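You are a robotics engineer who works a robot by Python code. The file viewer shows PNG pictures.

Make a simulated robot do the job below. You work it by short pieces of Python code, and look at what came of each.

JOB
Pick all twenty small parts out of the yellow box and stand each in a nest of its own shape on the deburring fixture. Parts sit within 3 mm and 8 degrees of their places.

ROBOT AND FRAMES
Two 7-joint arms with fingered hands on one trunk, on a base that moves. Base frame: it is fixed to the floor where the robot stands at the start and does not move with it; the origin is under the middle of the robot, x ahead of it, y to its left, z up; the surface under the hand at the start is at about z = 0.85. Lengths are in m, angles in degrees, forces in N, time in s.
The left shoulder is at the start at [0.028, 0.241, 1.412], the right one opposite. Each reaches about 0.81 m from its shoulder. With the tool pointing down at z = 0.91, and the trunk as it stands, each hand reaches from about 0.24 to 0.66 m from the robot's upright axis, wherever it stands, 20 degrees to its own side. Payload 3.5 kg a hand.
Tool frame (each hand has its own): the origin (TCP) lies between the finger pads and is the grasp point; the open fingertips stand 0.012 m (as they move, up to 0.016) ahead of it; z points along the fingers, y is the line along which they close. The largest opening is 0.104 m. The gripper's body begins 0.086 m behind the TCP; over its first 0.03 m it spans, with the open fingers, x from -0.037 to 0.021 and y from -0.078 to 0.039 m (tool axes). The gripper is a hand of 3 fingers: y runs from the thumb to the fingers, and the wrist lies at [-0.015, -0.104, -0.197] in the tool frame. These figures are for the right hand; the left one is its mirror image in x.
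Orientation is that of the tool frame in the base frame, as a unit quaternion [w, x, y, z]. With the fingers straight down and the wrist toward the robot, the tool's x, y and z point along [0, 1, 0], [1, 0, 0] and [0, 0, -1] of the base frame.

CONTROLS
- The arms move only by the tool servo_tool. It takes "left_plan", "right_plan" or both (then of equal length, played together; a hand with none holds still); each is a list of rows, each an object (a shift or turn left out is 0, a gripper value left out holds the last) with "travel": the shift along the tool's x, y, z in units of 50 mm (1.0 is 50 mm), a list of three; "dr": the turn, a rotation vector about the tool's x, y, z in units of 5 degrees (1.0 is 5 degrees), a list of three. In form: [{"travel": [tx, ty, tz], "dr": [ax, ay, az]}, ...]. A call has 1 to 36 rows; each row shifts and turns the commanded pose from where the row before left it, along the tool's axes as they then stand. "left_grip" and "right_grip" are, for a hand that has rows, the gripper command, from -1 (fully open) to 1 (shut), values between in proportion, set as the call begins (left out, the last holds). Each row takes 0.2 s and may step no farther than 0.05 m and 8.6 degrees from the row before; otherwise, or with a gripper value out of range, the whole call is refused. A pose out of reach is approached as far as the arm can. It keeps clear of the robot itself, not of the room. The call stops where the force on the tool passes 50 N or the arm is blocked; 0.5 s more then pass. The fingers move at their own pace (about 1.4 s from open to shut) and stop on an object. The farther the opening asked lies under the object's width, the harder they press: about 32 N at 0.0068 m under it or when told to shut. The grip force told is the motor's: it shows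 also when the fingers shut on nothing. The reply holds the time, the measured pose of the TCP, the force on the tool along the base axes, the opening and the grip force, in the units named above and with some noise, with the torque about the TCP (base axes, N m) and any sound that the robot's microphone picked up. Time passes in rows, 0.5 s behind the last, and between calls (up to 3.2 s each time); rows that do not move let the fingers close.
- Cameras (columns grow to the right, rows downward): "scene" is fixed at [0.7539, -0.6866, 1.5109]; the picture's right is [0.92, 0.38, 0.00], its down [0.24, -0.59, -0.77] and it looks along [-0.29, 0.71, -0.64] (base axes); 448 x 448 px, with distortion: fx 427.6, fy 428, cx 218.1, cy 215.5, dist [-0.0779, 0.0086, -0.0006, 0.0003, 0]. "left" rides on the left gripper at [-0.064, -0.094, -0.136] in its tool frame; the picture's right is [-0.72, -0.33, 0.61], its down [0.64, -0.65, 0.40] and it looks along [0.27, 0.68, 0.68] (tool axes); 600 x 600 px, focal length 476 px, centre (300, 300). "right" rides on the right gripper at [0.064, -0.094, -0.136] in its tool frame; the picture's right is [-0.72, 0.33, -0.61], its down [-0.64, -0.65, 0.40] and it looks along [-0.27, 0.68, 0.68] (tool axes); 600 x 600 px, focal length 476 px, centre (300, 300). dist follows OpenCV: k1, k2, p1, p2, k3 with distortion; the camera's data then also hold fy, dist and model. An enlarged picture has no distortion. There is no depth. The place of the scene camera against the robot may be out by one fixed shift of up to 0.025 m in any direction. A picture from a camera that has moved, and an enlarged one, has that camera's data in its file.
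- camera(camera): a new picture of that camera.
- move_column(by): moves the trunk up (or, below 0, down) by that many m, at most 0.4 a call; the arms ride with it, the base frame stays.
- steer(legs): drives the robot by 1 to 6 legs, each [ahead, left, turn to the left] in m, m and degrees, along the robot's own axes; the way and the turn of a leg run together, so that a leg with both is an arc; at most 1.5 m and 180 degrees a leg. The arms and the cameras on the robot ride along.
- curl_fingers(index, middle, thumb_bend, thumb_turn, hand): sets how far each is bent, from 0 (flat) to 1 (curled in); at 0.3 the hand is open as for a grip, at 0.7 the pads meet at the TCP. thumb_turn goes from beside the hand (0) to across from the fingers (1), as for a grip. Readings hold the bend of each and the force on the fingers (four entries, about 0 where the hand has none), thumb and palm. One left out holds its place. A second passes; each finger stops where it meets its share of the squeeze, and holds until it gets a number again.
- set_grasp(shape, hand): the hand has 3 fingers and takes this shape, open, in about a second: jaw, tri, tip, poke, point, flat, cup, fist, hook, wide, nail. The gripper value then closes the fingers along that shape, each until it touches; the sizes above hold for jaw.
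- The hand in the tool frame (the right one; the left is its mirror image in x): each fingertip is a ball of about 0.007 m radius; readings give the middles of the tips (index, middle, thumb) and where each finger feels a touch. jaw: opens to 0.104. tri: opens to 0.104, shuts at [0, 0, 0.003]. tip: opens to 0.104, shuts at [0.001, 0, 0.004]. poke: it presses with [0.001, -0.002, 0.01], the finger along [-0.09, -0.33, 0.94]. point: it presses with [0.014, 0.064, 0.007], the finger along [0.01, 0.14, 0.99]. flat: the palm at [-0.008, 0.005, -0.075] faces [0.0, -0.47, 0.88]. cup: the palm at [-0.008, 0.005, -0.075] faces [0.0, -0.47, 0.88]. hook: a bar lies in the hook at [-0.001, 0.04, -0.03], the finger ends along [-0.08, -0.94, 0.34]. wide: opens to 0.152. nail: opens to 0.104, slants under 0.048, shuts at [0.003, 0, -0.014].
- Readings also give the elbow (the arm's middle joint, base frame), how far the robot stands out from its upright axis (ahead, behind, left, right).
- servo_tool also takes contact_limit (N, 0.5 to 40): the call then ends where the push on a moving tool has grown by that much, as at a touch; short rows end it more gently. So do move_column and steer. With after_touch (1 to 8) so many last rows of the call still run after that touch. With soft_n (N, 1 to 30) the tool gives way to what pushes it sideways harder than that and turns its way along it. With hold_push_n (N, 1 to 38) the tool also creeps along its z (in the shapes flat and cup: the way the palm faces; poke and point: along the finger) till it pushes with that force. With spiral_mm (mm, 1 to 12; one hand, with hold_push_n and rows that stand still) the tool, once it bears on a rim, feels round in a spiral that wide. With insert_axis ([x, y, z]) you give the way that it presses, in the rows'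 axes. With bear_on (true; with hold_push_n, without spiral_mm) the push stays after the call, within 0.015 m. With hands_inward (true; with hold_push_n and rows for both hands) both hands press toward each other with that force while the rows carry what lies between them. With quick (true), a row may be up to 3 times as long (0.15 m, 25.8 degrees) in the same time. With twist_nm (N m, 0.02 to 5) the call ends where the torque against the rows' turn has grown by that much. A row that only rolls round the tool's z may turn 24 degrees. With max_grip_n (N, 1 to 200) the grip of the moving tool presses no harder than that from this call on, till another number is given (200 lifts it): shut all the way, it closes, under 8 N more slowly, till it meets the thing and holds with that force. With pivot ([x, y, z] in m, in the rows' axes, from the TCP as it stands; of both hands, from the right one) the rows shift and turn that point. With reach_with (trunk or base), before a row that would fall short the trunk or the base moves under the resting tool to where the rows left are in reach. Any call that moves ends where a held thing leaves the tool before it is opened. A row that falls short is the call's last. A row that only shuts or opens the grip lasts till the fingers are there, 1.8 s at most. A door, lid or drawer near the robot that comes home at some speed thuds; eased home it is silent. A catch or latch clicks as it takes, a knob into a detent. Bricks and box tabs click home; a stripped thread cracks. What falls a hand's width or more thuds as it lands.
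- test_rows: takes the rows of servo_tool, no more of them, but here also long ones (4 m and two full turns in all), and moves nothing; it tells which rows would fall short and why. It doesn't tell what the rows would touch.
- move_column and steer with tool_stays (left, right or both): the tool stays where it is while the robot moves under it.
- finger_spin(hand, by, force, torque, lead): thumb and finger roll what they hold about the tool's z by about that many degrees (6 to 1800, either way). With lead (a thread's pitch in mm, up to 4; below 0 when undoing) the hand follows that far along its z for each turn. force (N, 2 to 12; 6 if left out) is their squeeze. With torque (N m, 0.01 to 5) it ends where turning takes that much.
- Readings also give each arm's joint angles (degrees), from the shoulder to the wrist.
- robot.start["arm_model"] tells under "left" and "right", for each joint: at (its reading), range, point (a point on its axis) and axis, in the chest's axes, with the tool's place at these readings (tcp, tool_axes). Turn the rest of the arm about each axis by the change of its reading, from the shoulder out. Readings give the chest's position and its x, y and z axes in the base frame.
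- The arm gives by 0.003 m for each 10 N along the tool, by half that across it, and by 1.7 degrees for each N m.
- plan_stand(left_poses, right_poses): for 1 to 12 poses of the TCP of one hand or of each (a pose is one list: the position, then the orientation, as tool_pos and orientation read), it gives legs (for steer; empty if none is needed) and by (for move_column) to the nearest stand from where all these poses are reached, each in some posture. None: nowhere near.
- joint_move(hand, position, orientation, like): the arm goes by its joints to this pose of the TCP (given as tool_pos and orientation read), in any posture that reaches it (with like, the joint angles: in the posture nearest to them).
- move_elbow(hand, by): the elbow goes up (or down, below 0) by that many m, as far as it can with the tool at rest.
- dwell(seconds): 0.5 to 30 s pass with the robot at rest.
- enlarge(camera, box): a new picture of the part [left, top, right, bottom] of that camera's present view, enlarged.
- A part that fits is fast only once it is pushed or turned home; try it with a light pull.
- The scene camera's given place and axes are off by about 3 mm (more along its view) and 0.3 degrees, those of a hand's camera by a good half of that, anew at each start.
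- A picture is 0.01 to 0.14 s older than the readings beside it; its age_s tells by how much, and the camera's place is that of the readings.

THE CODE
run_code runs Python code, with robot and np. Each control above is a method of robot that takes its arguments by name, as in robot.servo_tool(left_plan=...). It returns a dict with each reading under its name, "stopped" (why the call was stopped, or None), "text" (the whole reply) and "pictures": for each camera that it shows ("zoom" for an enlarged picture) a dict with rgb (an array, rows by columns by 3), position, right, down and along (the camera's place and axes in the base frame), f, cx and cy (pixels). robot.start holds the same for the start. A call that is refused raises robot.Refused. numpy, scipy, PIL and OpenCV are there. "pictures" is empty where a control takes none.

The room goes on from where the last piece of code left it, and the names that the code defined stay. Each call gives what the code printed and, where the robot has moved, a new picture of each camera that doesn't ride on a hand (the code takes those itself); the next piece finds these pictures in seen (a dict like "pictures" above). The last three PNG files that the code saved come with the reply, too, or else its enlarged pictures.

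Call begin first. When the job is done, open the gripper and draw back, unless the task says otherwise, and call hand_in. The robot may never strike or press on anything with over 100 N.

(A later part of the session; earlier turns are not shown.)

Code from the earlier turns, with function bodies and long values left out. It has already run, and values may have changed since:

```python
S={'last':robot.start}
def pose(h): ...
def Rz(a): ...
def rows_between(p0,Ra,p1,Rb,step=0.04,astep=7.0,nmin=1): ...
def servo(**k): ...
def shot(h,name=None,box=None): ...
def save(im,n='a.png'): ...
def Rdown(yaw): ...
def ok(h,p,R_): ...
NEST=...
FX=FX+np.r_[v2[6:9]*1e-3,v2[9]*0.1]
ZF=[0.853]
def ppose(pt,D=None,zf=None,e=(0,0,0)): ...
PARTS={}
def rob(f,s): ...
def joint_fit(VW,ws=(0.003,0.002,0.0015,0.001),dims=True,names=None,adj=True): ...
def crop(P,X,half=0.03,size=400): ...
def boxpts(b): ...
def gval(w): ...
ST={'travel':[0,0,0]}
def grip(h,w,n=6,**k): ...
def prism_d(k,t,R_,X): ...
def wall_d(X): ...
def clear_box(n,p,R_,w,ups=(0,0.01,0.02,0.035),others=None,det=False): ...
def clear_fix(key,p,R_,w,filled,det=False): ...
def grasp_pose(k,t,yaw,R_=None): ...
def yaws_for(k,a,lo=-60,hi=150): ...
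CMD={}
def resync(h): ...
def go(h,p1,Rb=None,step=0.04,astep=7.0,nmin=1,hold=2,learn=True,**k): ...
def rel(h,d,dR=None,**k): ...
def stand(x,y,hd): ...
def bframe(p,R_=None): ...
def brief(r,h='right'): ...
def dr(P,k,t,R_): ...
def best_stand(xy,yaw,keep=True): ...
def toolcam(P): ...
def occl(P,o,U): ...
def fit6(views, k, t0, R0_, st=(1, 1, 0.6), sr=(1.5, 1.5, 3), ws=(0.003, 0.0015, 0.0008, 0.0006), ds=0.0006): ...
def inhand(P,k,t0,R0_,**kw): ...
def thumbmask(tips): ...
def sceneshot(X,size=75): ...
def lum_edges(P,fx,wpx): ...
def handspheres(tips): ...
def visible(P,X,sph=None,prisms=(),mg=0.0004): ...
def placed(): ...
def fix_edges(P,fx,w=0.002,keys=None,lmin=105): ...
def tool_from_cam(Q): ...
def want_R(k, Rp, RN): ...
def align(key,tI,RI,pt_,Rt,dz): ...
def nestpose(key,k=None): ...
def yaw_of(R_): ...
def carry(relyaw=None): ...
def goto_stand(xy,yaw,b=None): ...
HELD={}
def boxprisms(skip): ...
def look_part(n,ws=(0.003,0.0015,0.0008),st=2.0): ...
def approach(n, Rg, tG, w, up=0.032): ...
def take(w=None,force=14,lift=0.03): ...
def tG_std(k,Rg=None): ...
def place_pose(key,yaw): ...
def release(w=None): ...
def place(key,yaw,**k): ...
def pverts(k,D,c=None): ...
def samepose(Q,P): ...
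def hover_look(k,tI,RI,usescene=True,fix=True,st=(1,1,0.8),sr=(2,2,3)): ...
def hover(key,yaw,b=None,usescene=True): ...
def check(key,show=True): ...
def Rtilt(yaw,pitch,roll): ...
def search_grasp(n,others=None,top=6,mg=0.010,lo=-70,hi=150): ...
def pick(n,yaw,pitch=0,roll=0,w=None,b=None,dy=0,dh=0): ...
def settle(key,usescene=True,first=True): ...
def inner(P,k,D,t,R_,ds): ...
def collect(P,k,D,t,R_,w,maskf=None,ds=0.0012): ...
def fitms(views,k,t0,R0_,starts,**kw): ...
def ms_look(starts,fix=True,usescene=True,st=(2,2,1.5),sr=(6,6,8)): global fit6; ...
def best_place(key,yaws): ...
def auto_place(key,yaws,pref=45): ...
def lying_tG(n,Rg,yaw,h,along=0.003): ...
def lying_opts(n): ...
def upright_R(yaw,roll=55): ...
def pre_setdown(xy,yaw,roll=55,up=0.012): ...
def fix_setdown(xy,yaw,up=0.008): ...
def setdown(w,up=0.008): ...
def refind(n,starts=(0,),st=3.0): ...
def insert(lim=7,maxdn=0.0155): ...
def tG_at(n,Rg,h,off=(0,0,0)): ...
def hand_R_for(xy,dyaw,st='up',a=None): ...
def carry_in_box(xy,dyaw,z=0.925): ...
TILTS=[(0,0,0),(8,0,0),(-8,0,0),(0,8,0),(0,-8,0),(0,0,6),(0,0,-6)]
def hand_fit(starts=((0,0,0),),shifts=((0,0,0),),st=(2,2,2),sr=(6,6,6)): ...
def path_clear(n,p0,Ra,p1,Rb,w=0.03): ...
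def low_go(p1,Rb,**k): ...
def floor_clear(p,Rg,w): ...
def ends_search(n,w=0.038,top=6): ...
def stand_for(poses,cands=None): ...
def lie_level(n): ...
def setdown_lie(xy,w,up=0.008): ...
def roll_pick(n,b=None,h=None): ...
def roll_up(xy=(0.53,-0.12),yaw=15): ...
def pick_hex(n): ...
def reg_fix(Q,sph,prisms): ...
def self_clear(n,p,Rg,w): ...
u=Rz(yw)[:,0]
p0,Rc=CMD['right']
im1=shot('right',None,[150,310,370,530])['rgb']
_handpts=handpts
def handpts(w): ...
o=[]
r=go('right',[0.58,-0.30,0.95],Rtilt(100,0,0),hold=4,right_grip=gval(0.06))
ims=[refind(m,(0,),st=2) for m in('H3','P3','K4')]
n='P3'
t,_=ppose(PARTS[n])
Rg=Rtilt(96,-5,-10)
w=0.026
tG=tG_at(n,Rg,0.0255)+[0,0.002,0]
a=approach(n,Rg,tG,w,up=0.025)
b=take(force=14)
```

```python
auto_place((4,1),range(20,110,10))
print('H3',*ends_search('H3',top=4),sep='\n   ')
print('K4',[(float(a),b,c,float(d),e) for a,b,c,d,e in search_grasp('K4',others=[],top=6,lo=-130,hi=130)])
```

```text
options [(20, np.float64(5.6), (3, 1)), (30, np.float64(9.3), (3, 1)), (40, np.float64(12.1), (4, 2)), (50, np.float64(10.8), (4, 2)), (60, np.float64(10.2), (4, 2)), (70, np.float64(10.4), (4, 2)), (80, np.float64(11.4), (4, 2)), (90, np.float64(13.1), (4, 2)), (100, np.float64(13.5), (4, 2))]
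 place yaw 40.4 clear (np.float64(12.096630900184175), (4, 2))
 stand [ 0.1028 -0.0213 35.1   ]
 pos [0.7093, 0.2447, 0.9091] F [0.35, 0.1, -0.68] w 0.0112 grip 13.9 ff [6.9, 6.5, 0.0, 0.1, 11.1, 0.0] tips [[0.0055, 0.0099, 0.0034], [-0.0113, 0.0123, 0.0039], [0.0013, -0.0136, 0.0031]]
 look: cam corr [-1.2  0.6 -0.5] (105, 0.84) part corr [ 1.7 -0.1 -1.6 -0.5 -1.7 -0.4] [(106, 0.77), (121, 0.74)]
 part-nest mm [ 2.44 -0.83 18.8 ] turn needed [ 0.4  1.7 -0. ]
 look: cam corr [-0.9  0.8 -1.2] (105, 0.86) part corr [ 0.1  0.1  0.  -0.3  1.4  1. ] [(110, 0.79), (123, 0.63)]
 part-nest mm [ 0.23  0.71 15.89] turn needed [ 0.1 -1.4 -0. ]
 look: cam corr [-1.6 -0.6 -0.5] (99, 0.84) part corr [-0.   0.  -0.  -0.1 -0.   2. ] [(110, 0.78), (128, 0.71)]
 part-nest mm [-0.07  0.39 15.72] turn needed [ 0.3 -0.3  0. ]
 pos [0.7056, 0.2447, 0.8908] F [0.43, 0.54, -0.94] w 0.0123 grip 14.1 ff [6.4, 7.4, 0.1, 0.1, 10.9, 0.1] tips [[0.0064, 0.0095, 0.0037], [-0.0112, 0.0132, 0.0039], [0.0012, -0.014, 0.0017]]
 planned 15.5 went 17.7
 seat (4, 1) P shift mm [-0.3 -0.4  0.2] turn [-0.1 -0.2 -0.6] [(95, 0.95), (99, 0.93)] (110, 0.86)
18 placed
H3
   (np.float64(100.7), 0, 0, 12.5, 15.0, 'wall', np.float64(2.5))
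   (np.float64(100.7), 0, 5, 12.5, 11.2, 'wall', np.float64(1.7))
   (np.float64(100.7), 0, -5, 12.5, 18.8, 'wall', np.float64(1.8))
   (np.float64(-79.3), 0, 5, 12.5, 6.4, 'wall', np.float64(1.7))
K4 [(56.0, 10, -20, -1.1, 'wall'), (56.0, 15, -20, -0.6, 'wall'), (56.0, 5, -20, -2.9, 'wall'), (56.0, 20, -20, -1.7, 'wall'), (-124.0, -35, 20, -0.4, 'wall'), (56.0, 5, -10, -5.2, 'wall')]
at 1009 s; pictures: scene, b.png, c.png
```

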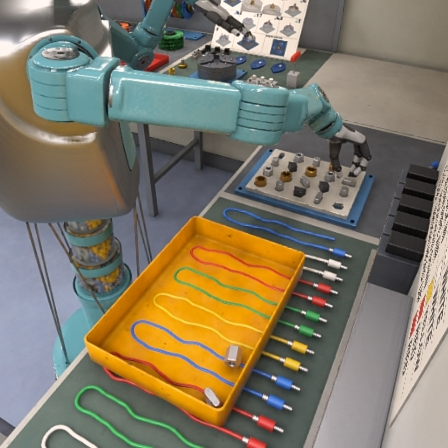

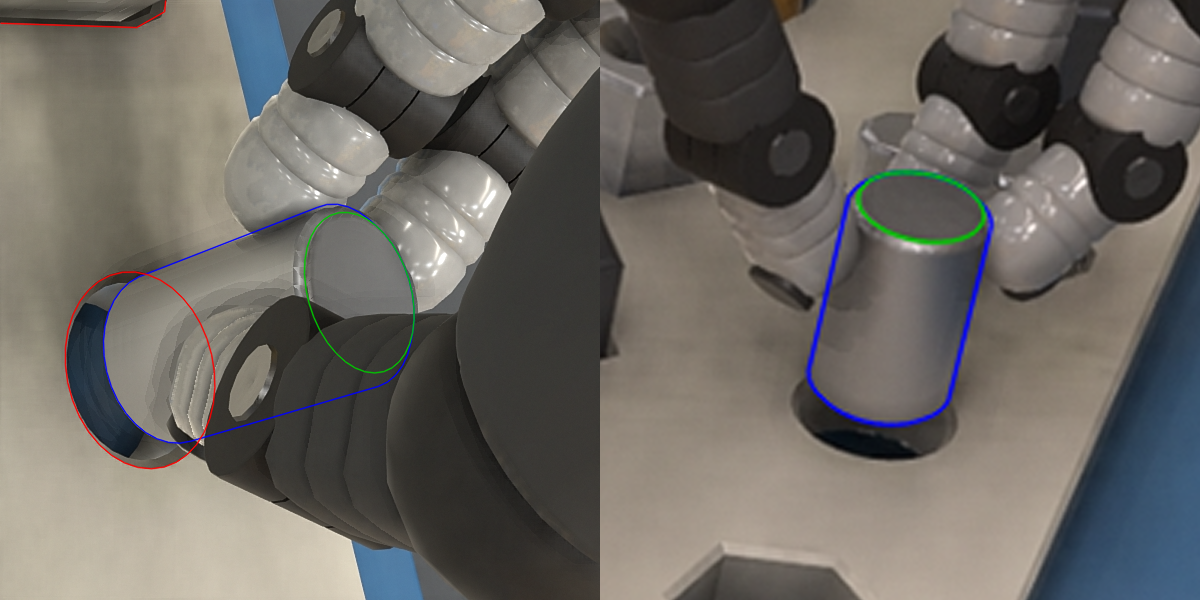

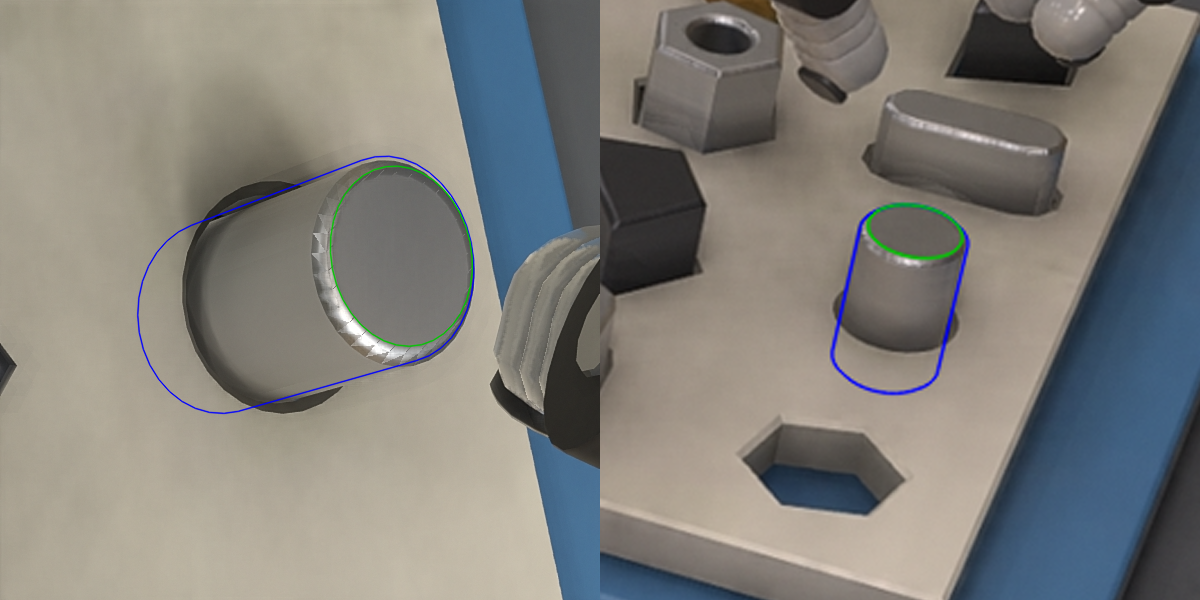

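```python
n='H3';t,_=ppose(PARTS[n]);Rg=Rtilt(PARTS[n]['a']+180,0,-4);tG=tG_at(n,Rg,0.013)
goto_stand(None,100,b=(0.10,-0.15,5))
a=approach(n,Rg,tG,0.041,up=0.03);save(a,'a.png');print(HELD['d'])
assert np.abs(HELD['v'][:2]).max()<3
b=take(w=0.028,force=12,lift=0.016);assert b is not None and S['last']['right_width']>0.02
p,Rc=CMD['right'];low_go([0.54,-0.22,0.888],Rz(10)@Rc,step=0.015,astep=4,hold=3)
c=hand_fit([(0,0,0),(0,8,0),(0,-8,0)]);save(np.hstack([a,b,c]),'a.png')
```

```text
stand [ 0.1039 -0.152   4.9   ]
 clearance (np.float64(17.828334178818714), 'wall')
 part H3 corr [1.1 1.5 0.1 0.1] [(217, 0.92)] tool-cmd [1.5 0.6 0. ]
[-0.0003  0.0011 -0.0302]
 pos [0.6096, -0.2925, 0.8688] F [0.05, 0.0, 0.62] w 0.0225 grip 11.9 ff [8.7, 3.8, 0.0, 0.1, 13.7, 0.0] tips [[0.0063, 0.0186, 0.0034], [-0.0107, 0.0186, 0.0036], [0.0004, -0.0183, 0.0024]]
 pos [0.6102, -0.2936, 0.8853] F [-0.06, 0.14, -0.77] w 0.0224 grip 12.4 ff [8.9, 3.6, 0.0, 0.0, 13.3, 0.1] tips [[0.0063, 0.0186, 0.0034], [-0.0107, 0.0186, 0.0036], [0.0004, -0.0183, 0.0024]]
 in hand corr [ 1.1 -0.5 -0.8  0.1  0.5  0.5] [(173, 0.92)]
 path clear (np.float64(20.16822714591225), 'wall')
 hand fit shift [ 0.3 -0.7 -0.2] turn [ 4.  -0.2  0.4] [(134, 0.92)]
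at 1028 s; pictures: scene, a.png
```

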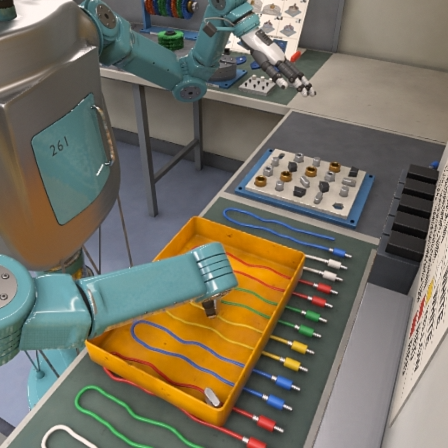

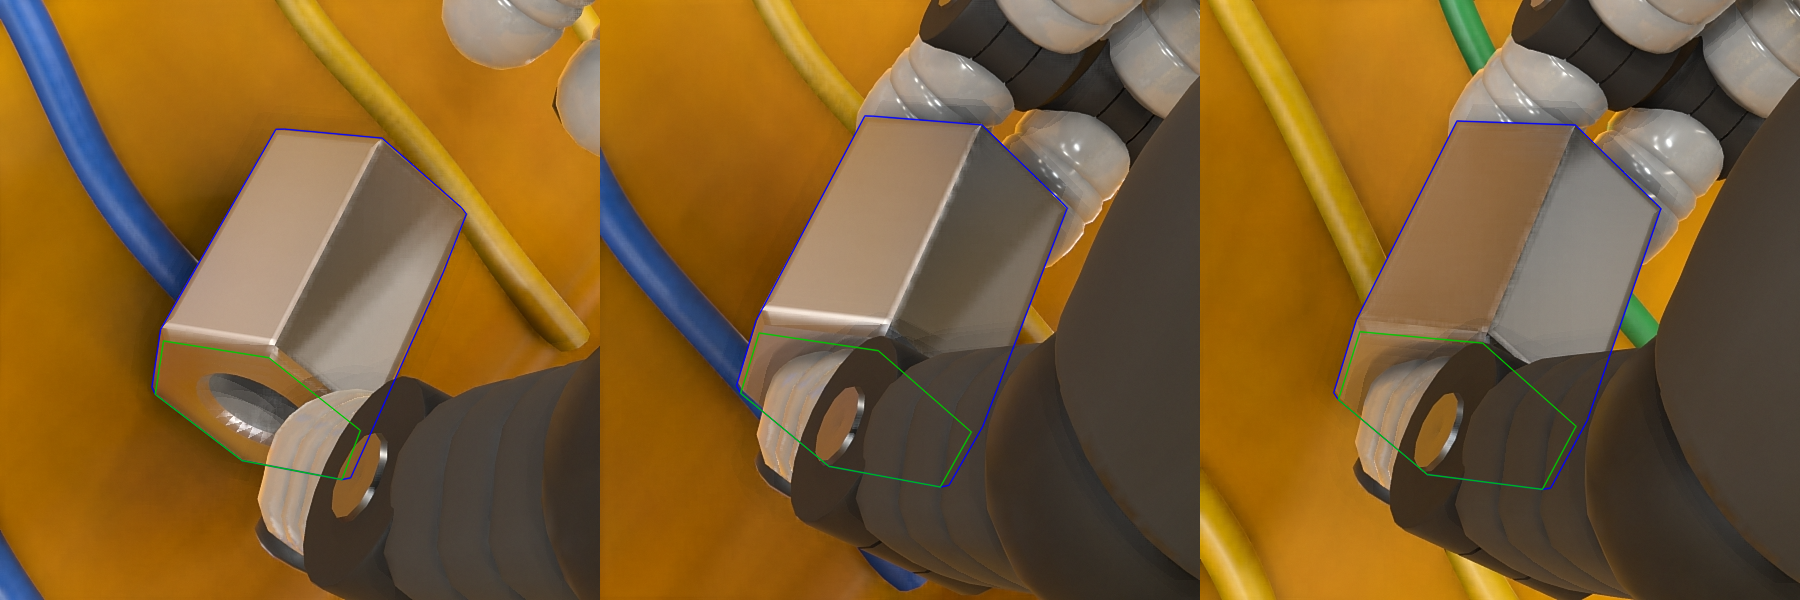

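```python
setdown_lie((0.535,-0.22),0.044)
save(refind('H3',(-5,0,5)),'c.png')
assert roll_pick('H3',b=(0.02,0.07,0))
assert S['last']['right_width']>0.017
save(roll_up(),'b.png')
```

```text
level by 4.1
 floor clear 0.9210231788289169
 path clear (np.float64(89.73645411274416), 'wall')
STOPPED: stopped in row 7 (right hand): the force on the tool changed by as much as was asked; the commanded pose now lies on the row's line, as far along as the tool got
 pos [0.5339, -0.2188, 0.8692] F [0.7, 0.7, 0.3] w 0.0219 grip 12.0 ff [9.0, 3.5, 0.0, 0.1, 15.3, 0.1] tips [[0.006, 0.0169, 0.0041], [-0.0101, 0.0181, 0.0036], [0.0002, -0.0192, 0.0023]]
 went 7.4
 refind H3 [0.5 0.2] -0.2 [(133, 0.89)] [ 0.5355 -0.2193] -70.6
 yaw 19.388872187934822
 stand [0.0131 0.0658 0.2   ]
 clearance (np.float64(22.58449758057379), 'wall')
 part H3 corr [ 1.2 -0.1  0.1 -0.5] [(259, 0.84)] tool-cmd [ 0.3  0.3 -0.2]
 pos [0.5346, -0.2131, 0.8697] F [0.53, 0.28, 2.63] w 0.02 grip 14.0 ff [12.8, 3.7, 0.1, 0.0, 14.1, 0.0] tips [[0.0069, 0.0177, 0.0052], [-0.0111, 0.0166, 0.0033], [0.0003, -0.019, 0.003]]
 pos [0.5341, -0.2138, 0.8884] F [-0.23, 0.11, -0.79] w 0.0184 grip 14.2 ff [9.9, 3.3, 0.1, 0.1, 12.4, 0.0] tips [[0.0052, 0.0157, 0.0035], [-0.01, 0.0163, 0.0038], [-0.0001, -0.0195, 0.0033]]
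 in hand corr [ 0.6  0.1  1.4 -2.2  6.3  2.1] [(168, 0.89)]
 hand fit shift [0.5 0.2 1.6] turn [-2.3  6.3  2.2] [(128, 0.91)]
 path clear (np.float64(42.37968215972442), 'wall')
 path clear (np.float64(55.23645624548575), 'wall')
 pos [0.5302, -0.1261, 0.8984] F [-0.26, 0.37, -0.98] w 0.0183 grip 13.7 ff [10.6, 2.0, 0.0, 0.1, 12.5, 0.1] tips [[0.0052, 0.0157, 0.0035], [-0.0115, 0.0155, 0.0036], [-0.0004, -0.0183, 0.0027]]
 hand fit shift [ 0.6 -0.5  1.4] turn [-3.8  0.2  5.8] [(125, 0.91)]
 axis [-0.0319 -0.0021 -0.9995]
at 1058 s; pictures: scene, c.png, a.png, b.png
```

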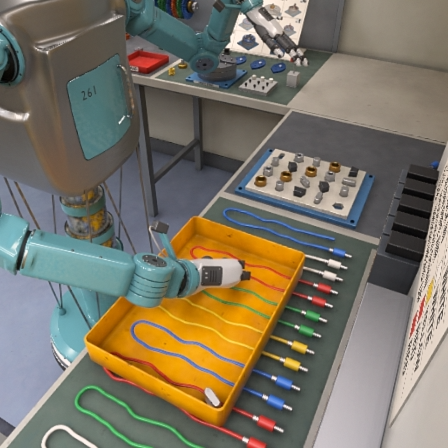

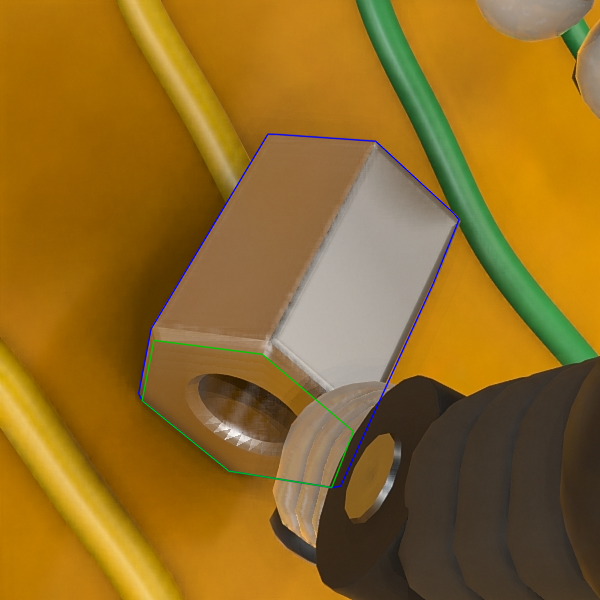

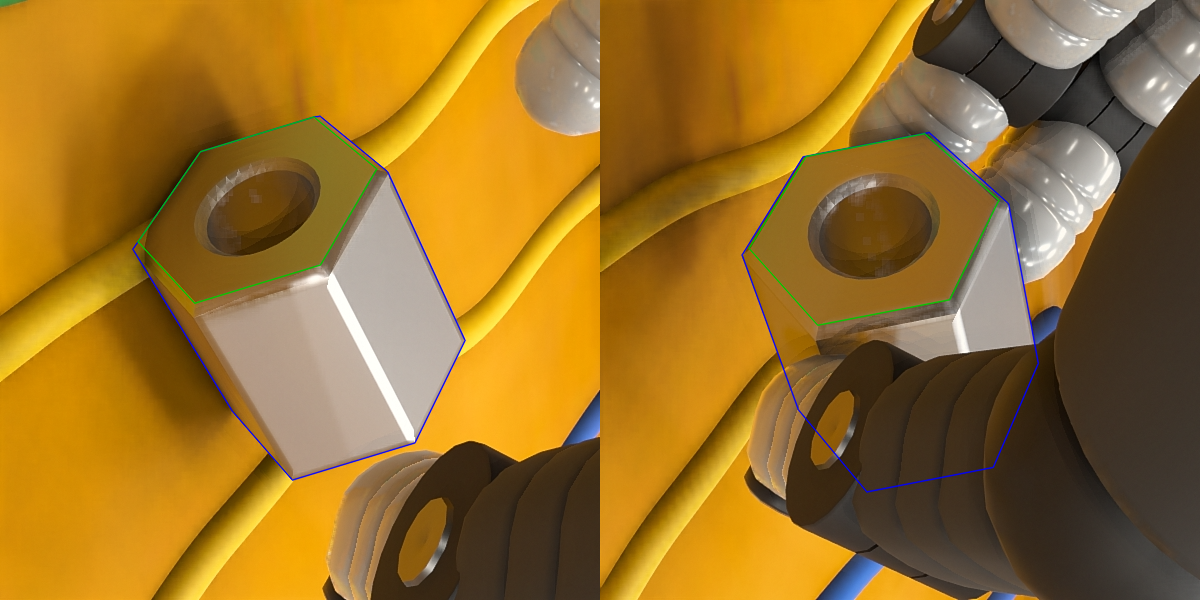

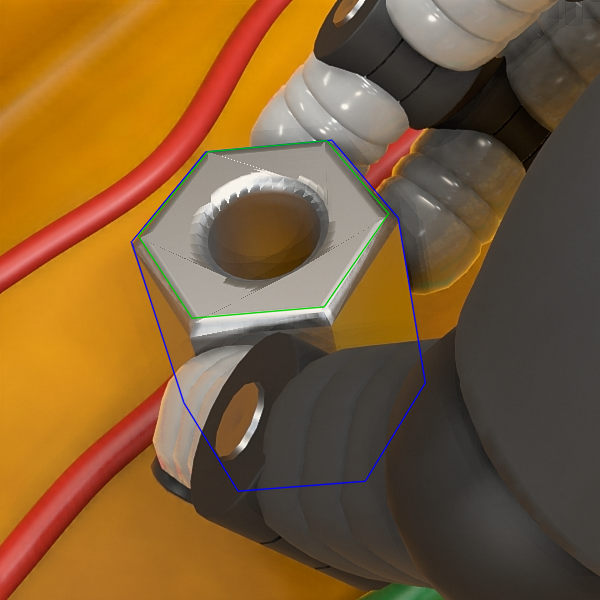

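```python
fix_setdown((0.53,-0.12),0);setdown(0.042)
save(refind('H3',(-10,0,10)),'c.png')
if pick_hex('H3'):
    o=best_place((4,0),yaws_for('H',NEST[(4,0)]['a']+FX[3],-25,120))
    yb=max(o,key=lambda a:min(a[1],6)-0.02*abs(a[0]-45));assert yb[1]>2
    if hover((4,0),yb[0]) and insert(): release(0.031)
```

```text
tool z [-0.1695  0.7287 -0.6635] clear (np.float64(60.85201089575024), 'wall') tips over floor [0.0178 0.0052 0.0129]
STOPPED: stopped in row 7 (right hand): the force on the tool changed by as much as was asked; the commanded pose now lies on the row's line, as far along as the tool got
 pos [0.5323, -0.1243, 0.8779] F [0.0, -0.3, 1.0] w 0.0173 grip 13.8 ff [11.3, 2.3, 0.1, 0.0, 12.6, 0.1] tips [[0.0048, 0.0162, 0.0049], [-0.0117, 0.0163, 0.0038], [-0.0004, -0.0183, 0.0027]]
 went 6.4
 refind H3 [-1.  -0.9] -0.4 [(34, 0.91)] [ 0.5299 -0.1199] 94.6
 clearance (np.float64(44.236255506474926), 'wall')
 part H3 corr [ 1.8 -0.2 -0.4 -0. ] [(210, 0.85)] tool-cmd [ 0.9 -1.3 -1. ]
 pos [0.5298, -0.1168, 0.8804] F [-0.01, -0.08, 0.21] w 0.0186 grip 9.8 ff [6.0, 3.9, 0.1, 0.0, 10.3, 0.0] tips [[0.006, 0.0152, 0.0035], [-0.0112, 0.0147, 0.0042], [0.0002, -0.0193, 0.0024]]
 pos [0.5294, -0.1168, 0.9102] F [0.15, 0.06, -1.12] w 0.0167 grip 13.7 ff [8.4, 4.4, 0.0, 0.0, 13.2, 0.0] tips [[0.006, 0.0152, 0.0035], [-0.0117, 0.016, 0.0041], [0.0002, -0.0193, 0.0024]]
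 in hand corr [-0.4 -0.7  0.1 -1.6 -0.6  1.8] [(156, 0.94)]
 hand fit shift [-0.8 -0.   1. ] turn [0.1 0.2 2. ] [(121, 0.95)]
 options [(-18, np.float64(11.4), (3, 0)), (42, np.float64(8.2), (4, 1)), (102, np.float64(-0.2), (4, 1))]
 place yaw 42.1 clear (np.float64(8.230327644607687), (4, 1))
 stand [0.106  0.1779 5.1   ]
 pos [0.7039, 0.1918, 0.9086] F [0.28, -0.03, -1.15] w 0.0157 grip 13.6 ff [6.6, 8.7, 0.0, 0.0, 14.0, 0.0] tips [[0.0057, 0.0117, 0.0039], [-0.0112, 0.0146, 0.0047], [0.0006, -0.0166, 0.0034]]
 look: cam corr [-0.5  0.5  0.5] (96, 0.85) part corr [  1.5  -1.4   0.3   0.1   2.7 -11.7] [(151, 0.83), (244, 0.87)]
 part-nest mm [ 1.47 -1.87 19.82] turn needed [-0.2 -2.6 11.7]
 look: cam corr [ 0.6 -0.6  0.8] (91, 0.86) part corr [ 0.2 -0.1 -0.1 -0.   0.1  0.7] [(149, 0.83), (241, 0.83)]
 part-nest mm [ 0.08  0.17 15.89] turn needed [ 0.1  0.  -0.6]
 pos [0.7019, 0.1939, 0.8878] F [0.19, 0.19, -0.65] w 0.0157 grip 14.2 ff [6.9, 9.4, 0.1, 0.0, 14.4, 0.0] tips [[0.0048, 0.0122, 0.0039], [-0.0108, 0.0165, 0.0062], [0.0006, -0.0166, 0.0034]]
 planned 15.5 went 16.7
 seat (4, 0) H shift mm [-0.1 -0.6 -0.2] turn [-0.8  0.6 -0.4] [(113, 0.87), (177, 0.73)] (115, 0.88)
19 placed
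at 1095 s; pictures: scene, a.png, b.png, c.png
```

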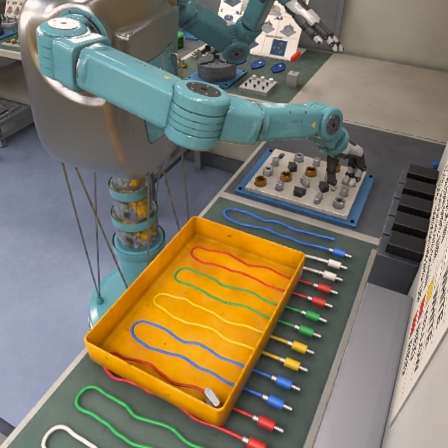

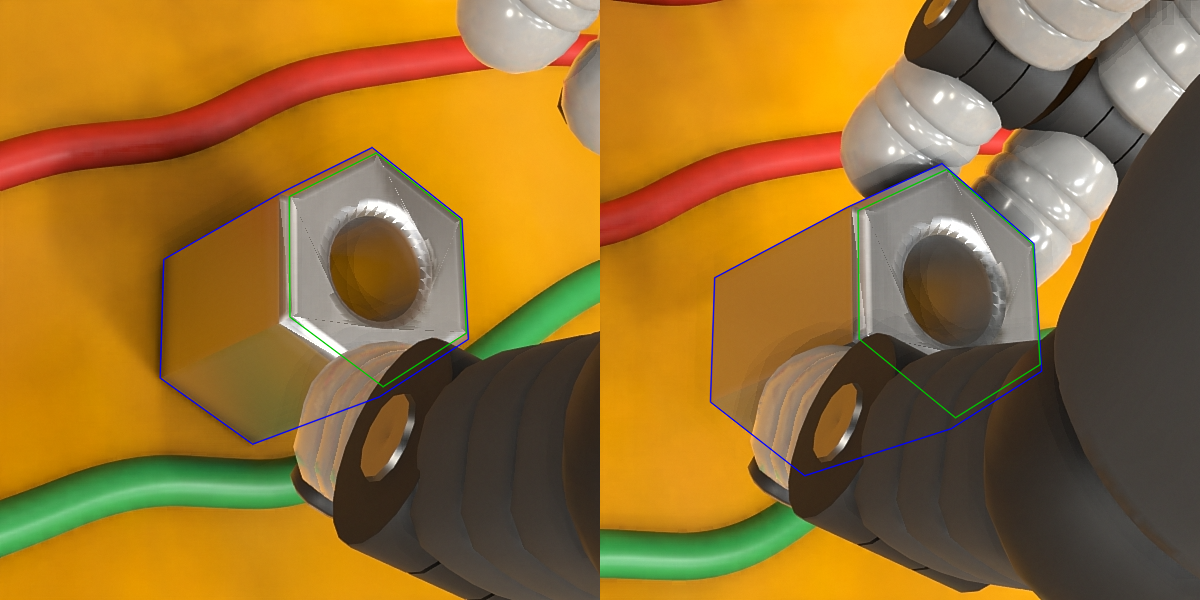

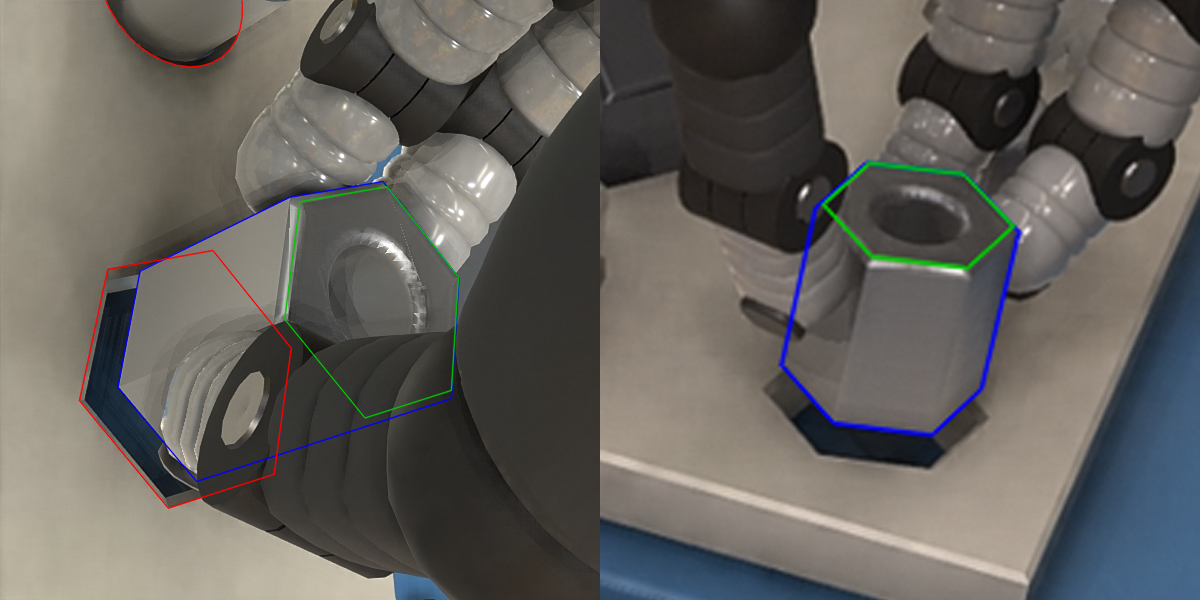

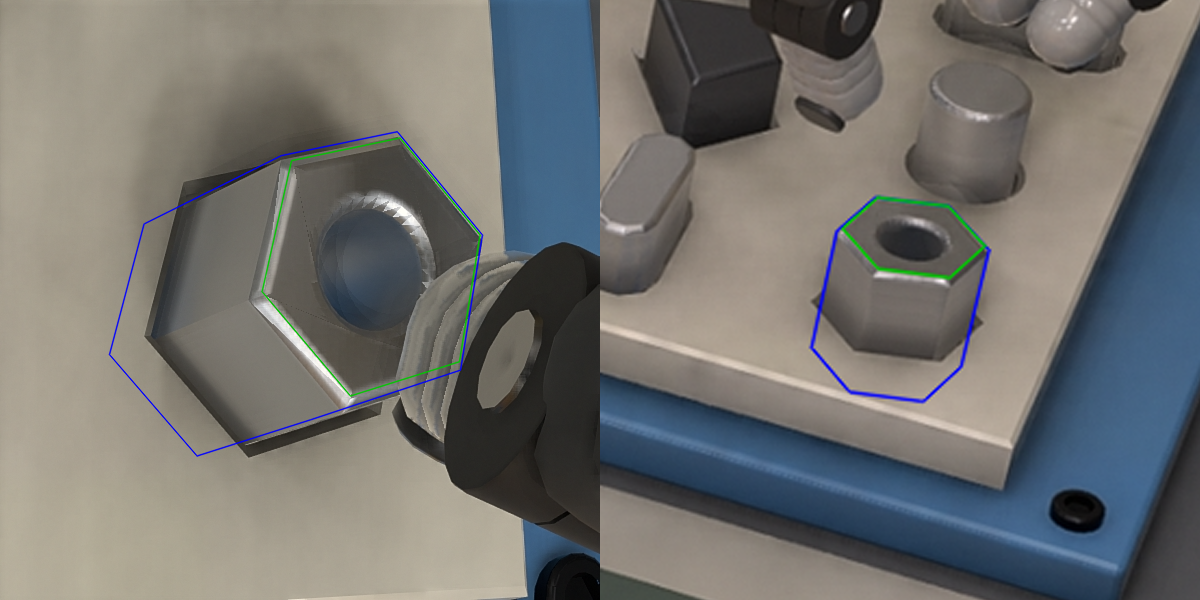

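```python
n='K4';t,_=ppose(PARTS[n]);y=PARTS[n]['a']+90;o=[]
for pi in range(0,21,5):
    for ro in range(-45,-19,5):
        for al in(0.0,0.002,0.004):
            for h in(0.0145,0.016,0.0175):
                Rg=Rtilt(y,pi,ro);w=0.023;tG=tG_at(n,Rg,h,Rdown(y)[:,0]*al);p=t-Rg@tG;c=clear_box(n,p,Rg,w,det=True);f=floor_clear(p,Rg,w)
                X,_r=handpts(w);top=(X[[0,18,36]]@Rg.T+p)[:,2].max()-ZF[0]
                if f>1.0 and top<0.022: o.append((min(c[0],5)-0.08*pi+0.05*ro-al*200,pi,ro,al,h,round(float(c[0]),1),round(float(f),1),round(top*1e3,1),round(float(self_clear(n,p,Rg,w)),1)))
o.sort(reverse=True);print(*o[:10],sep='\n')
```

```text
(np.float64(-1.4383160101869625), 10, -25, 0.004, 0.0175, 1.4, 1.2, np.float64(20.3), 3.6)
(np.float64(-1.6585816918904694), 5, -45, 0.004, 0.0175, 1.8, 1.7, np.float64(21.9), 3.9)
(np.float64(-1.6780927925624298), 10, -20, 0.004, 0.0175, 0.9, 1.7, np.float64(20.5), 3.7)
(np.float64(-1.771202367949131), 5, -40, 0.004, 0.0175, 1.4, 1.9, np.float64(21.3), 3.9)
(np.float64(-1.9342378437430134), 5, -35, 0.004, 0.0175, 1.0, 2.2, np.float64(20.6), 4.0)
(np.float64(-1.9862267324593952), 10, -25, 0.002, 0.0175, 0.5, 1.2, np.float64(20.3), 3.6)
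(np.float64(-2.144544669903786), 5, -30, 0.004, 0.0175, 0.6, 2.5, np.float64(19.9), 4.0)
(np.float64(-2.2064924141628466), 5, -45, 0.002, 0.0175, 0.8, 1.7, np.float64(21.9), 3.9)
(np.float64(-2.2260035148348623), 10, -20, 0.002, 0.0175, -0.0, 1.7, np.float64(20.5), 3.7)
(np.float64(-2.3191130902215082), 5, -40, 0.002, 0.0175, 0.5, 1.9, np.float64(21.3), 3.9)
at 1095 s; pictures: none, as the robot has not moved
```

```python
from scipy.optimize import differential_evolution
def k4(v,det=False):
    dyaw,pi,ro,al,h,dy,w=v;Rg=Rtilt(y+dyaw,pi,ro);tG=tG_at(n,Rg,h*1e-3,Rdown(y)[:,0]*al*1e-3+Rdown(y)[:,1]*dy*1e-3);p=t-Rg@tG;w=w*1e-3
    X,rad=handpts(w);Xw=X@Rg.T+p;c=min((wall_d(Xw+[0,0,u])-rad).min() for u in(0,0.01,0.025))*1e3;f=(Xw[:,2]-rad-ZF[0]).min()*1e3
    s=min((prism_d('K',*ppose(PARTS[n]),Xw+[0,0,u])-rad).min() for u in(0,0.005,0.01))*1e3;top=(Xw[[0,18,36],2].max()-ZF[0])*1e3
    if det: return c,f,s,top,Rg,tG,p
    return -min(c,s+1.5,f+2.5,4.5)+0.5*max(0,top-21.5)+0.03*abs(dyaw)+0.03*pi-0.01*ro+0.1*al
s=differential_evolution(k4,[(-15,15),(0,22),(-45,-15),(0,6),(13,19),(-3,3),(19,26)],seed=1,maxiter=60,popsize=12,tol=1e-3)
print(s.x.round(1),np.round(k4(s.x,True)[:4],1));V4=s.x
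Rg,tG,pg=k4(V4,True)[4:]
b=stand_for([(pg,Rg),(pg+[0,0,0.11],Rg),(np.array([0.53,-0.22,0.875]),Rg)])
```

```text
[ -9.1   0.4 -40.5   2.5  16.1   1.1  23.8] [ 4.5  2.   3.3 21.4]
 stands [(36, (0.1, 0.25, 0)), (37, (0.03, 0.15, 0)), (35, (0.1, 0.15, -15))]
at 1095 s; pictures: none, as the robot has not moved
```

```python
goto_stand(None,47,b=(0.06,0.12,0))
a=approach(n,Rg,tG,V4[6]*1e-3,up=0.028);save(a,'a.png');print(HELD['d'])
assert np.abs(HELD['v'][:2]).max()<2.5 and abs(HELD['v'][5])<5
t0,R0_=HELD['tI'].copy(),HELD['RI'].copy()
b=take(w=0.013,force=10,lift=0.016)
if b is not None:
    HELD.update(tI=t0,RI=R0_);ax=R0_[:,2];b=hand_fit([ax*s+R0_[:,0]*u for s in(-9,0,9) for u in(-8,0,8)]);save(np.hstack([a,b]),'a.png')
save(sceneshot(pose('right')[0])['rgb'],'b.png')
```

```text
stand [ 0.0624  0.1211 -0.4   ]
 clearance (np.float64(4.4999999973220906), 'wall')
 part K4 corr [-0.1  0.7  0.4 -0.3] [(162, 0.91)] tool-cmd [ 0.1  1.2 -0.1]
[-0.0003 -0.0004 -0.0273]
 pos [0.603, -0.3756, 0.8707] F [0.06, 0.09, -0.12] w 0.0097 grip 9.6 ff [6.4, 3.2, 0.0, 0.0, 9.6, 0.1] tips [[0.0061, 0.0106, 0.0038], [-0.011, 0.011, 0.0041], [0.0007, -0.0127, 0.003]]
 pos [0.6044, -0.3773, 0.8883] F [-0.06, 0.29, -0.61] w 0.0097 grip 9.2 ff [6.1, 3.4, 0.0, 0.0, 9.5, 0.0] tips [[0.0061, 0.0106, 0.0038], [-0.011, 0.011, 0.0041], [0.0007, -0.0127, 0.003]]
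 in hand corr [ 0.1  0.  -0.5  4.5  2.1  3. ] [(96, 0.93)]
 hand fit shift [ 0.  -0.2 -0.7] turn [4.8 1.7 3.8] [(72, 0.94)]
at 1112 s; pictures: scene, a.png, b.png
```

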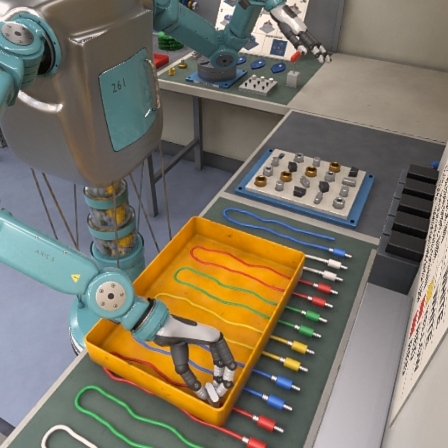

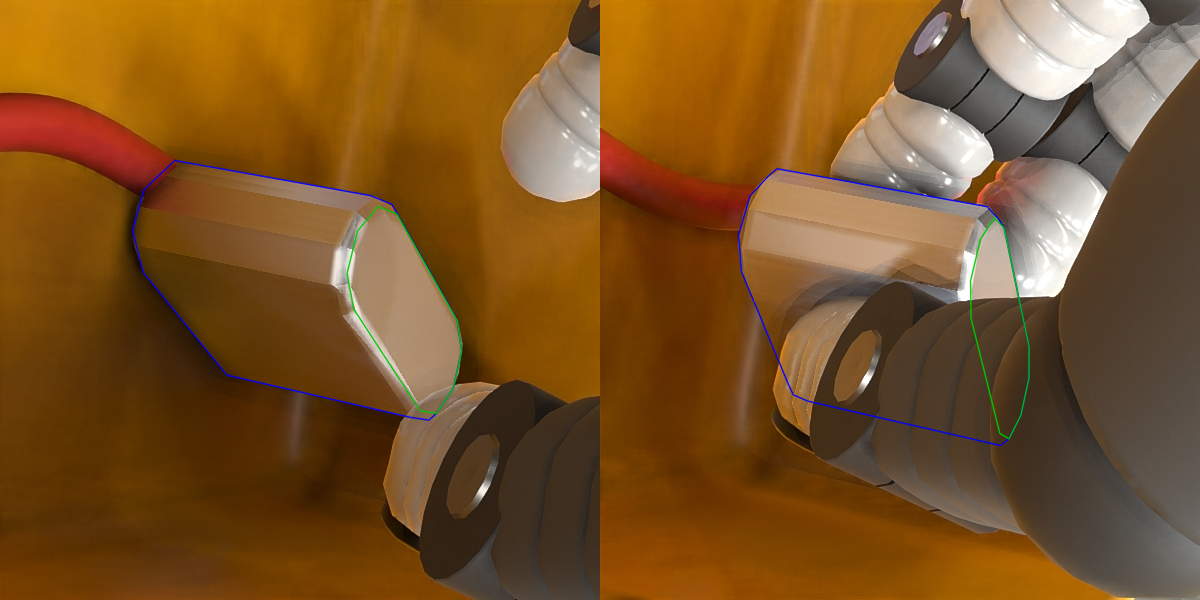

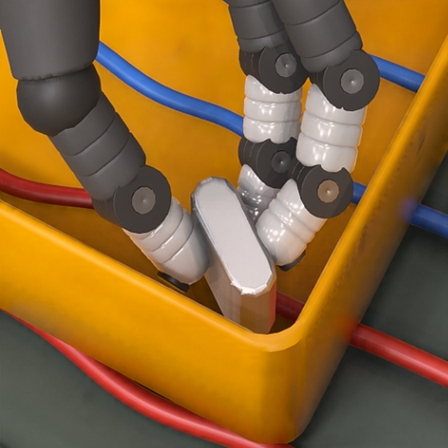

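```python
p,Rc=CMD['right'];low_go([0.545,-0.22,0.892],Rc,step=0.012,hold=3)
a=hand_fit(TILTS,st=(2,2,1.5));print((CMD['right'][1]@HELD['RI'])[:,2]);assert abs((CMD['right'][1]@HELD['RI'])[2,2])>0.98
fix_setdown((0.545,-0.22),0);setdown(0.028)
save(np.hstack([a,refind('K4',(-5,0,5))]),'c.png')
y=(PARTS['K4']['a']+90+45)%180-45;print(y)
if pick('K4',y):
    o=best_place((0,3),[-5]);pp,Rt=place_pose((0,3),-5)
    b=stand_for([(pp,Rt),(pp+[0,0,0.1],Rt)],[(x,y,h) for x in(-0.14,-0.08,-0.02) for y in(0.15,0.2,0.25) for h in(0,10,20,30)])
```

```text
path clear (np.float64(1.8038678166561775), 'wall')
Traceback (most recent call last):
  File "code106", line 2, in <module>
    p,Rc=CMD['right'];low_go([0.545,-0.22,0.892],Rc,step=0.012,hold=3)
                      ~~~~~~^^^^^^^^^^^^^^^^^^^^^^^^^^^^^^^^^^^^^^^^^^
  File "code74", line 7, in low_go
    c=path_clear(HELD['n'],*CMD['right'],np.array(p1),Rb);print(' path clear',c);assert c[0]>2 and ok('right',p1,Rb)
                                                                                        ^^^^^^^^^^^^^^^^^^^^^^^^^^^^
AssertionError
at 1112 s; pictures: none, as the robot has not moved
```

```python
def low_go(p1,Rb,**k):
    c=path_clear(HELD['n'],*CMD['right'],np.array(p1),Rb,w=S['last']['right_width']+0.003);print(' path clear',c);assert c[0]>2 and ok('right',p1,Rb)
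    r=go('right',p1,Rb,**k);assert not r['stopped'] and not r.get('off');return r
p,Rc=CMD['right'];low_go(p+[-0.03,0.03,0.003],Rc,step=0.008,hold=0);low_go([0.545,-0.22,0.892],Rc,step=0.012,hold=3)
a=hand_fit(TILTS,st=(2,2,1.5));print((CMD['right'][1]@HELD['RI'])[:,2]);assert abs((CMD['right'][1]@HELD['RI'])[2,2])>0.98
fix_setdown((0.545,-0.22),0);setdown(0.028)
save(np.hstack([a,refind('K4',(-5,0,5))]),'c.png')
y=(PARTS['K4']['a']+90+45)%180-45;print(y)
if pick('K4',y):
    o=best_place((0,3),[-5]);pp,Rt=place_pose((0,3),-5)
    b=stand_for([(pp,Rt),(pp+[0,0,0.1],Rt)],[(x,y,h) for x in(-0.14,-0.08,-0.02) for y in(0.15,0.2,0.25) for h in(0,10,20,30)])
```

```text
path clear (np.float64(7.883330160348144), 'wall')
 path clear (np.float64(32.262787882120215), 'wall')
 hand fit shift [ 0.4 -0.3 -0.1] turn [ 0.5 -0.5 -0.2] [(73, 0.99)]
[0.0328 0.0071 0.9994]
 tool z [ 0.494  -0.4454 -0.7467] clear (np.float64(14.786795278109384), 'wall') tips over floor [0.0029 0.014  0.0066]
STOPPED: stopped in row 7 (right hand): the force on the tool changed by as much as was asked; the commanded pose now lies on the row's line, as far along as the tool got
 pos [0.5413, -0.2148, 0.8709] F [0.0, -0.1, 0.0] w 0.0093 grip 9.4 ff [6.3, 3.7, 0.0, 0.0, 10.2, 0.0] tips [[0.0061, 0.0106, 0.0038], [-0.0105, 0.0117, 0.0029], [0.0003, -0.013, 0.0037]]
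 went 6.9
 refind K4 [ 1.8 -0.6] -1.1 [(110, 0.9)] [ 0.5466 -0.22  ] -41.7
48.31704783007653
 clearance (np.float64(64.9349512744596), 'wall')
 part K4 corr [ 1.4  0.3 -0.1  0.5] [(135, 0.77)] tool-cmd [ 1.2 -1.1  0.2]
 pos [0.5453, -0.2172, 0.8779] F [0.04, -0.02, 0.23] w 0.0085 grip 13.8 ff [7.5, 5.3, 0.1, 0.1, 12.9, 0.1] tips [[0.0069, 0.009, 0.0037], [-0.01, 0.0088, 0.0037], [0.0001, -0.0143, 0.0029]]
 pos [0.5464, -0.2166, 0.9073] F [0.2, -0.51, -0.52] w 0.0084 grip 13.9 ff [7.5, 5.3, 0.0, 0.1, 12.6, 0.1] tips [[0.0069, 0.009, 0.0037], [-0.01, 0.0088, 0.0037], [0.0001, -0.0143, 0.0029]]
 in hand corr [ 0.8 -1.7  0.2  1.7  1.3  0.9] [(109, 0.89)]
 options [(-4, np.float64(3.5), (1, 3))]
 stands [(24, (-0.14, 0.25, 20)), (24, (-0.14, 0.2, 30)), (19, (-0.08, 0.2, 20))]
at 1136 s; pictures: scene, c.png, a.png
```

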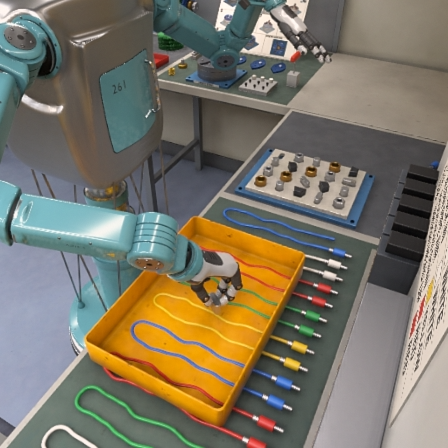

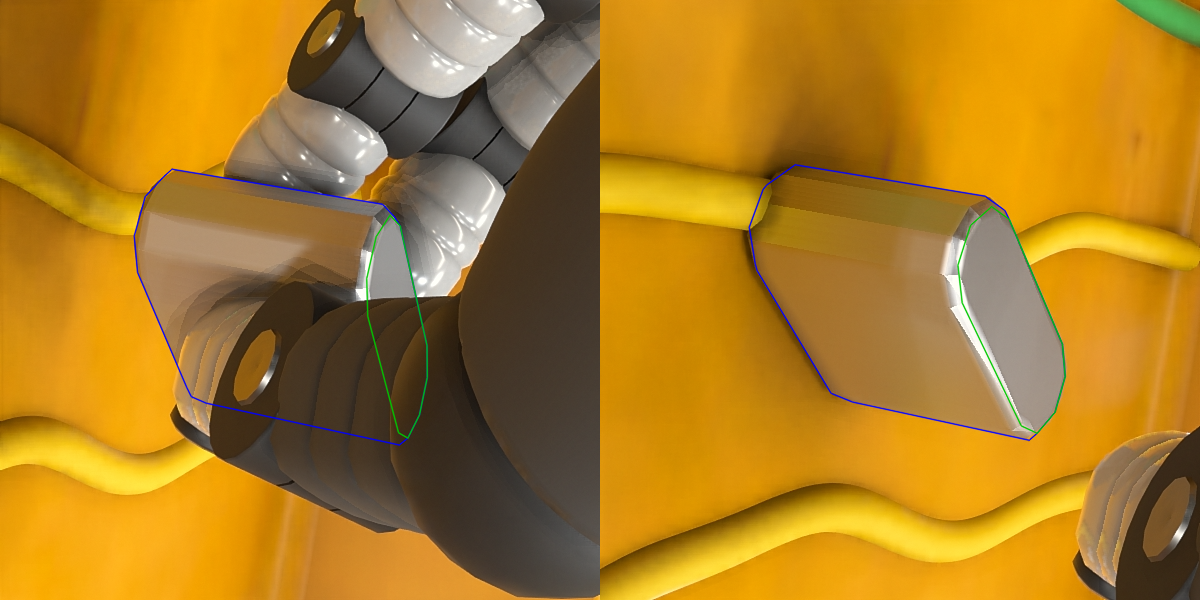

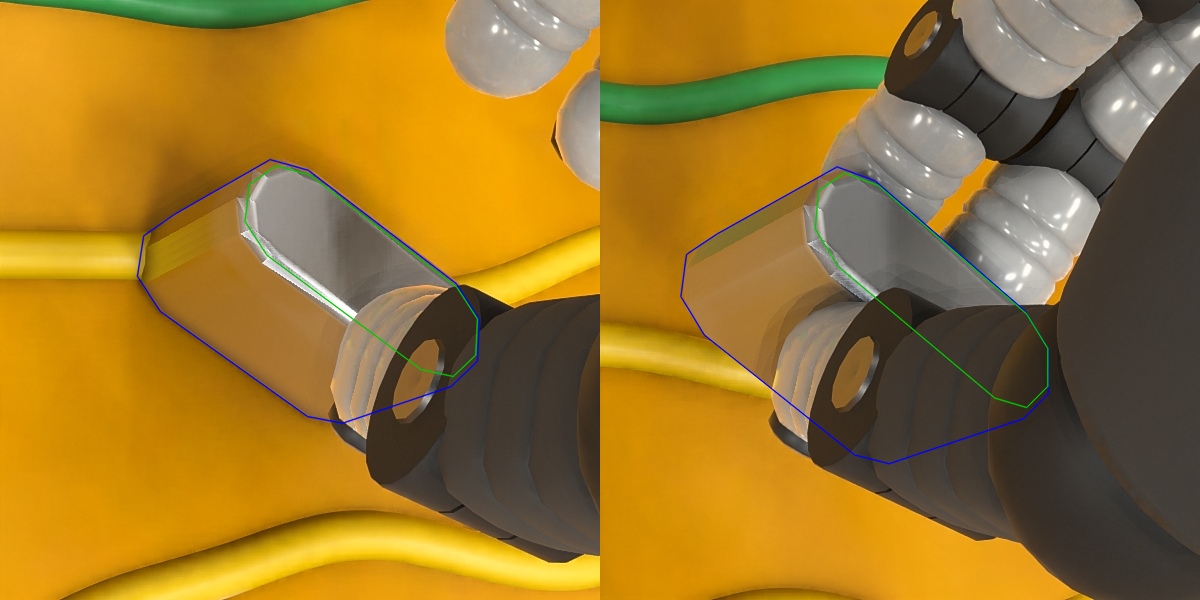

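```python
place((0,3),-5,b=(-0.10,0.22,18))
```

```text
place yaw -4.0 clear (np.float64(3.478055899849428), (1, 3))
 stand [-0.0977  0.2194 18.    ]
 pos [0.5134, 0.3666, 0.9048] F [0.19, -0.24, -1.09] w 0.01 grip 14.1 ff [6.9, 5.9, 0.1, 0.0, 12.9, 0.0] tips [[0.0055, 0.0089, 0.0029], [-0.011, 0.0077, 0.0028], [0.0008, -0.0133, 0.0021]]
 look: cam corr [-0.1  0.  -0.1] (64, 0.91) part corr [ 0.1 -0.4 -0.5  0.1 -2.2 -4.8] [(104, 0.7), (120, 0.86)]
 part-nest mm [-0.26  0.42 20.04] turn needed [0.2 2.3 4.8]
 look: cam corr [ 0.6  1.  -0.2] (48, 0.85) part corr [ 0.3  0.3 -0.5  1.1  0.5  1.4] [(108, 0.8), (114, 0.88)]
 part-nest mm [ 0.36 -0.08 15.93] turn needed [-1.5 -0.5 -1.4]
 look: cam corr [-1.5  0.6 -0.1] (55, 0.93) part corr [-0.1  0.2  0.1  0.1  0.2  0.1] [(108, 0.84), (108, 0.79)]
 part-nest mm [ 0.08  0.84 14.46] turn needed [-0.5 -0.2 -0.4]
 look: cam corr [-0.9 -0.4  1. ] (54, 0.91) part corr [ 0.   0.   0.  -0.   0.   0.3] [(108, 0.78), (105, 0.87)]
 part-nest mm [-0.66 -0.31 15.87] turn needed [-0.1 -0.  -0.3]
 pos [0.5132, 0.3659, 0.8855] F [0.12, 0.15, -0.47] w 0.0097 grip 13.6 ff [6.3, 6.8, 0.0, 0.1, 12.9, 0.0] tips [[0.0055, 0.0087, 0.0025], [-0.0104, 0.0078, 0.0027], [-0.0001, -0.0141, 0.0011]]
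 planned 15.5 went 15.2
 seat (0, 3) K shift mm [-0.7  0.7 -0.3] turn [2.  1.2 1. ] [(65, 0.75), (83, 0.61)] (88, 0.92)
20 placed
at 1156 s; pictures: scene, b.png, c.png
```

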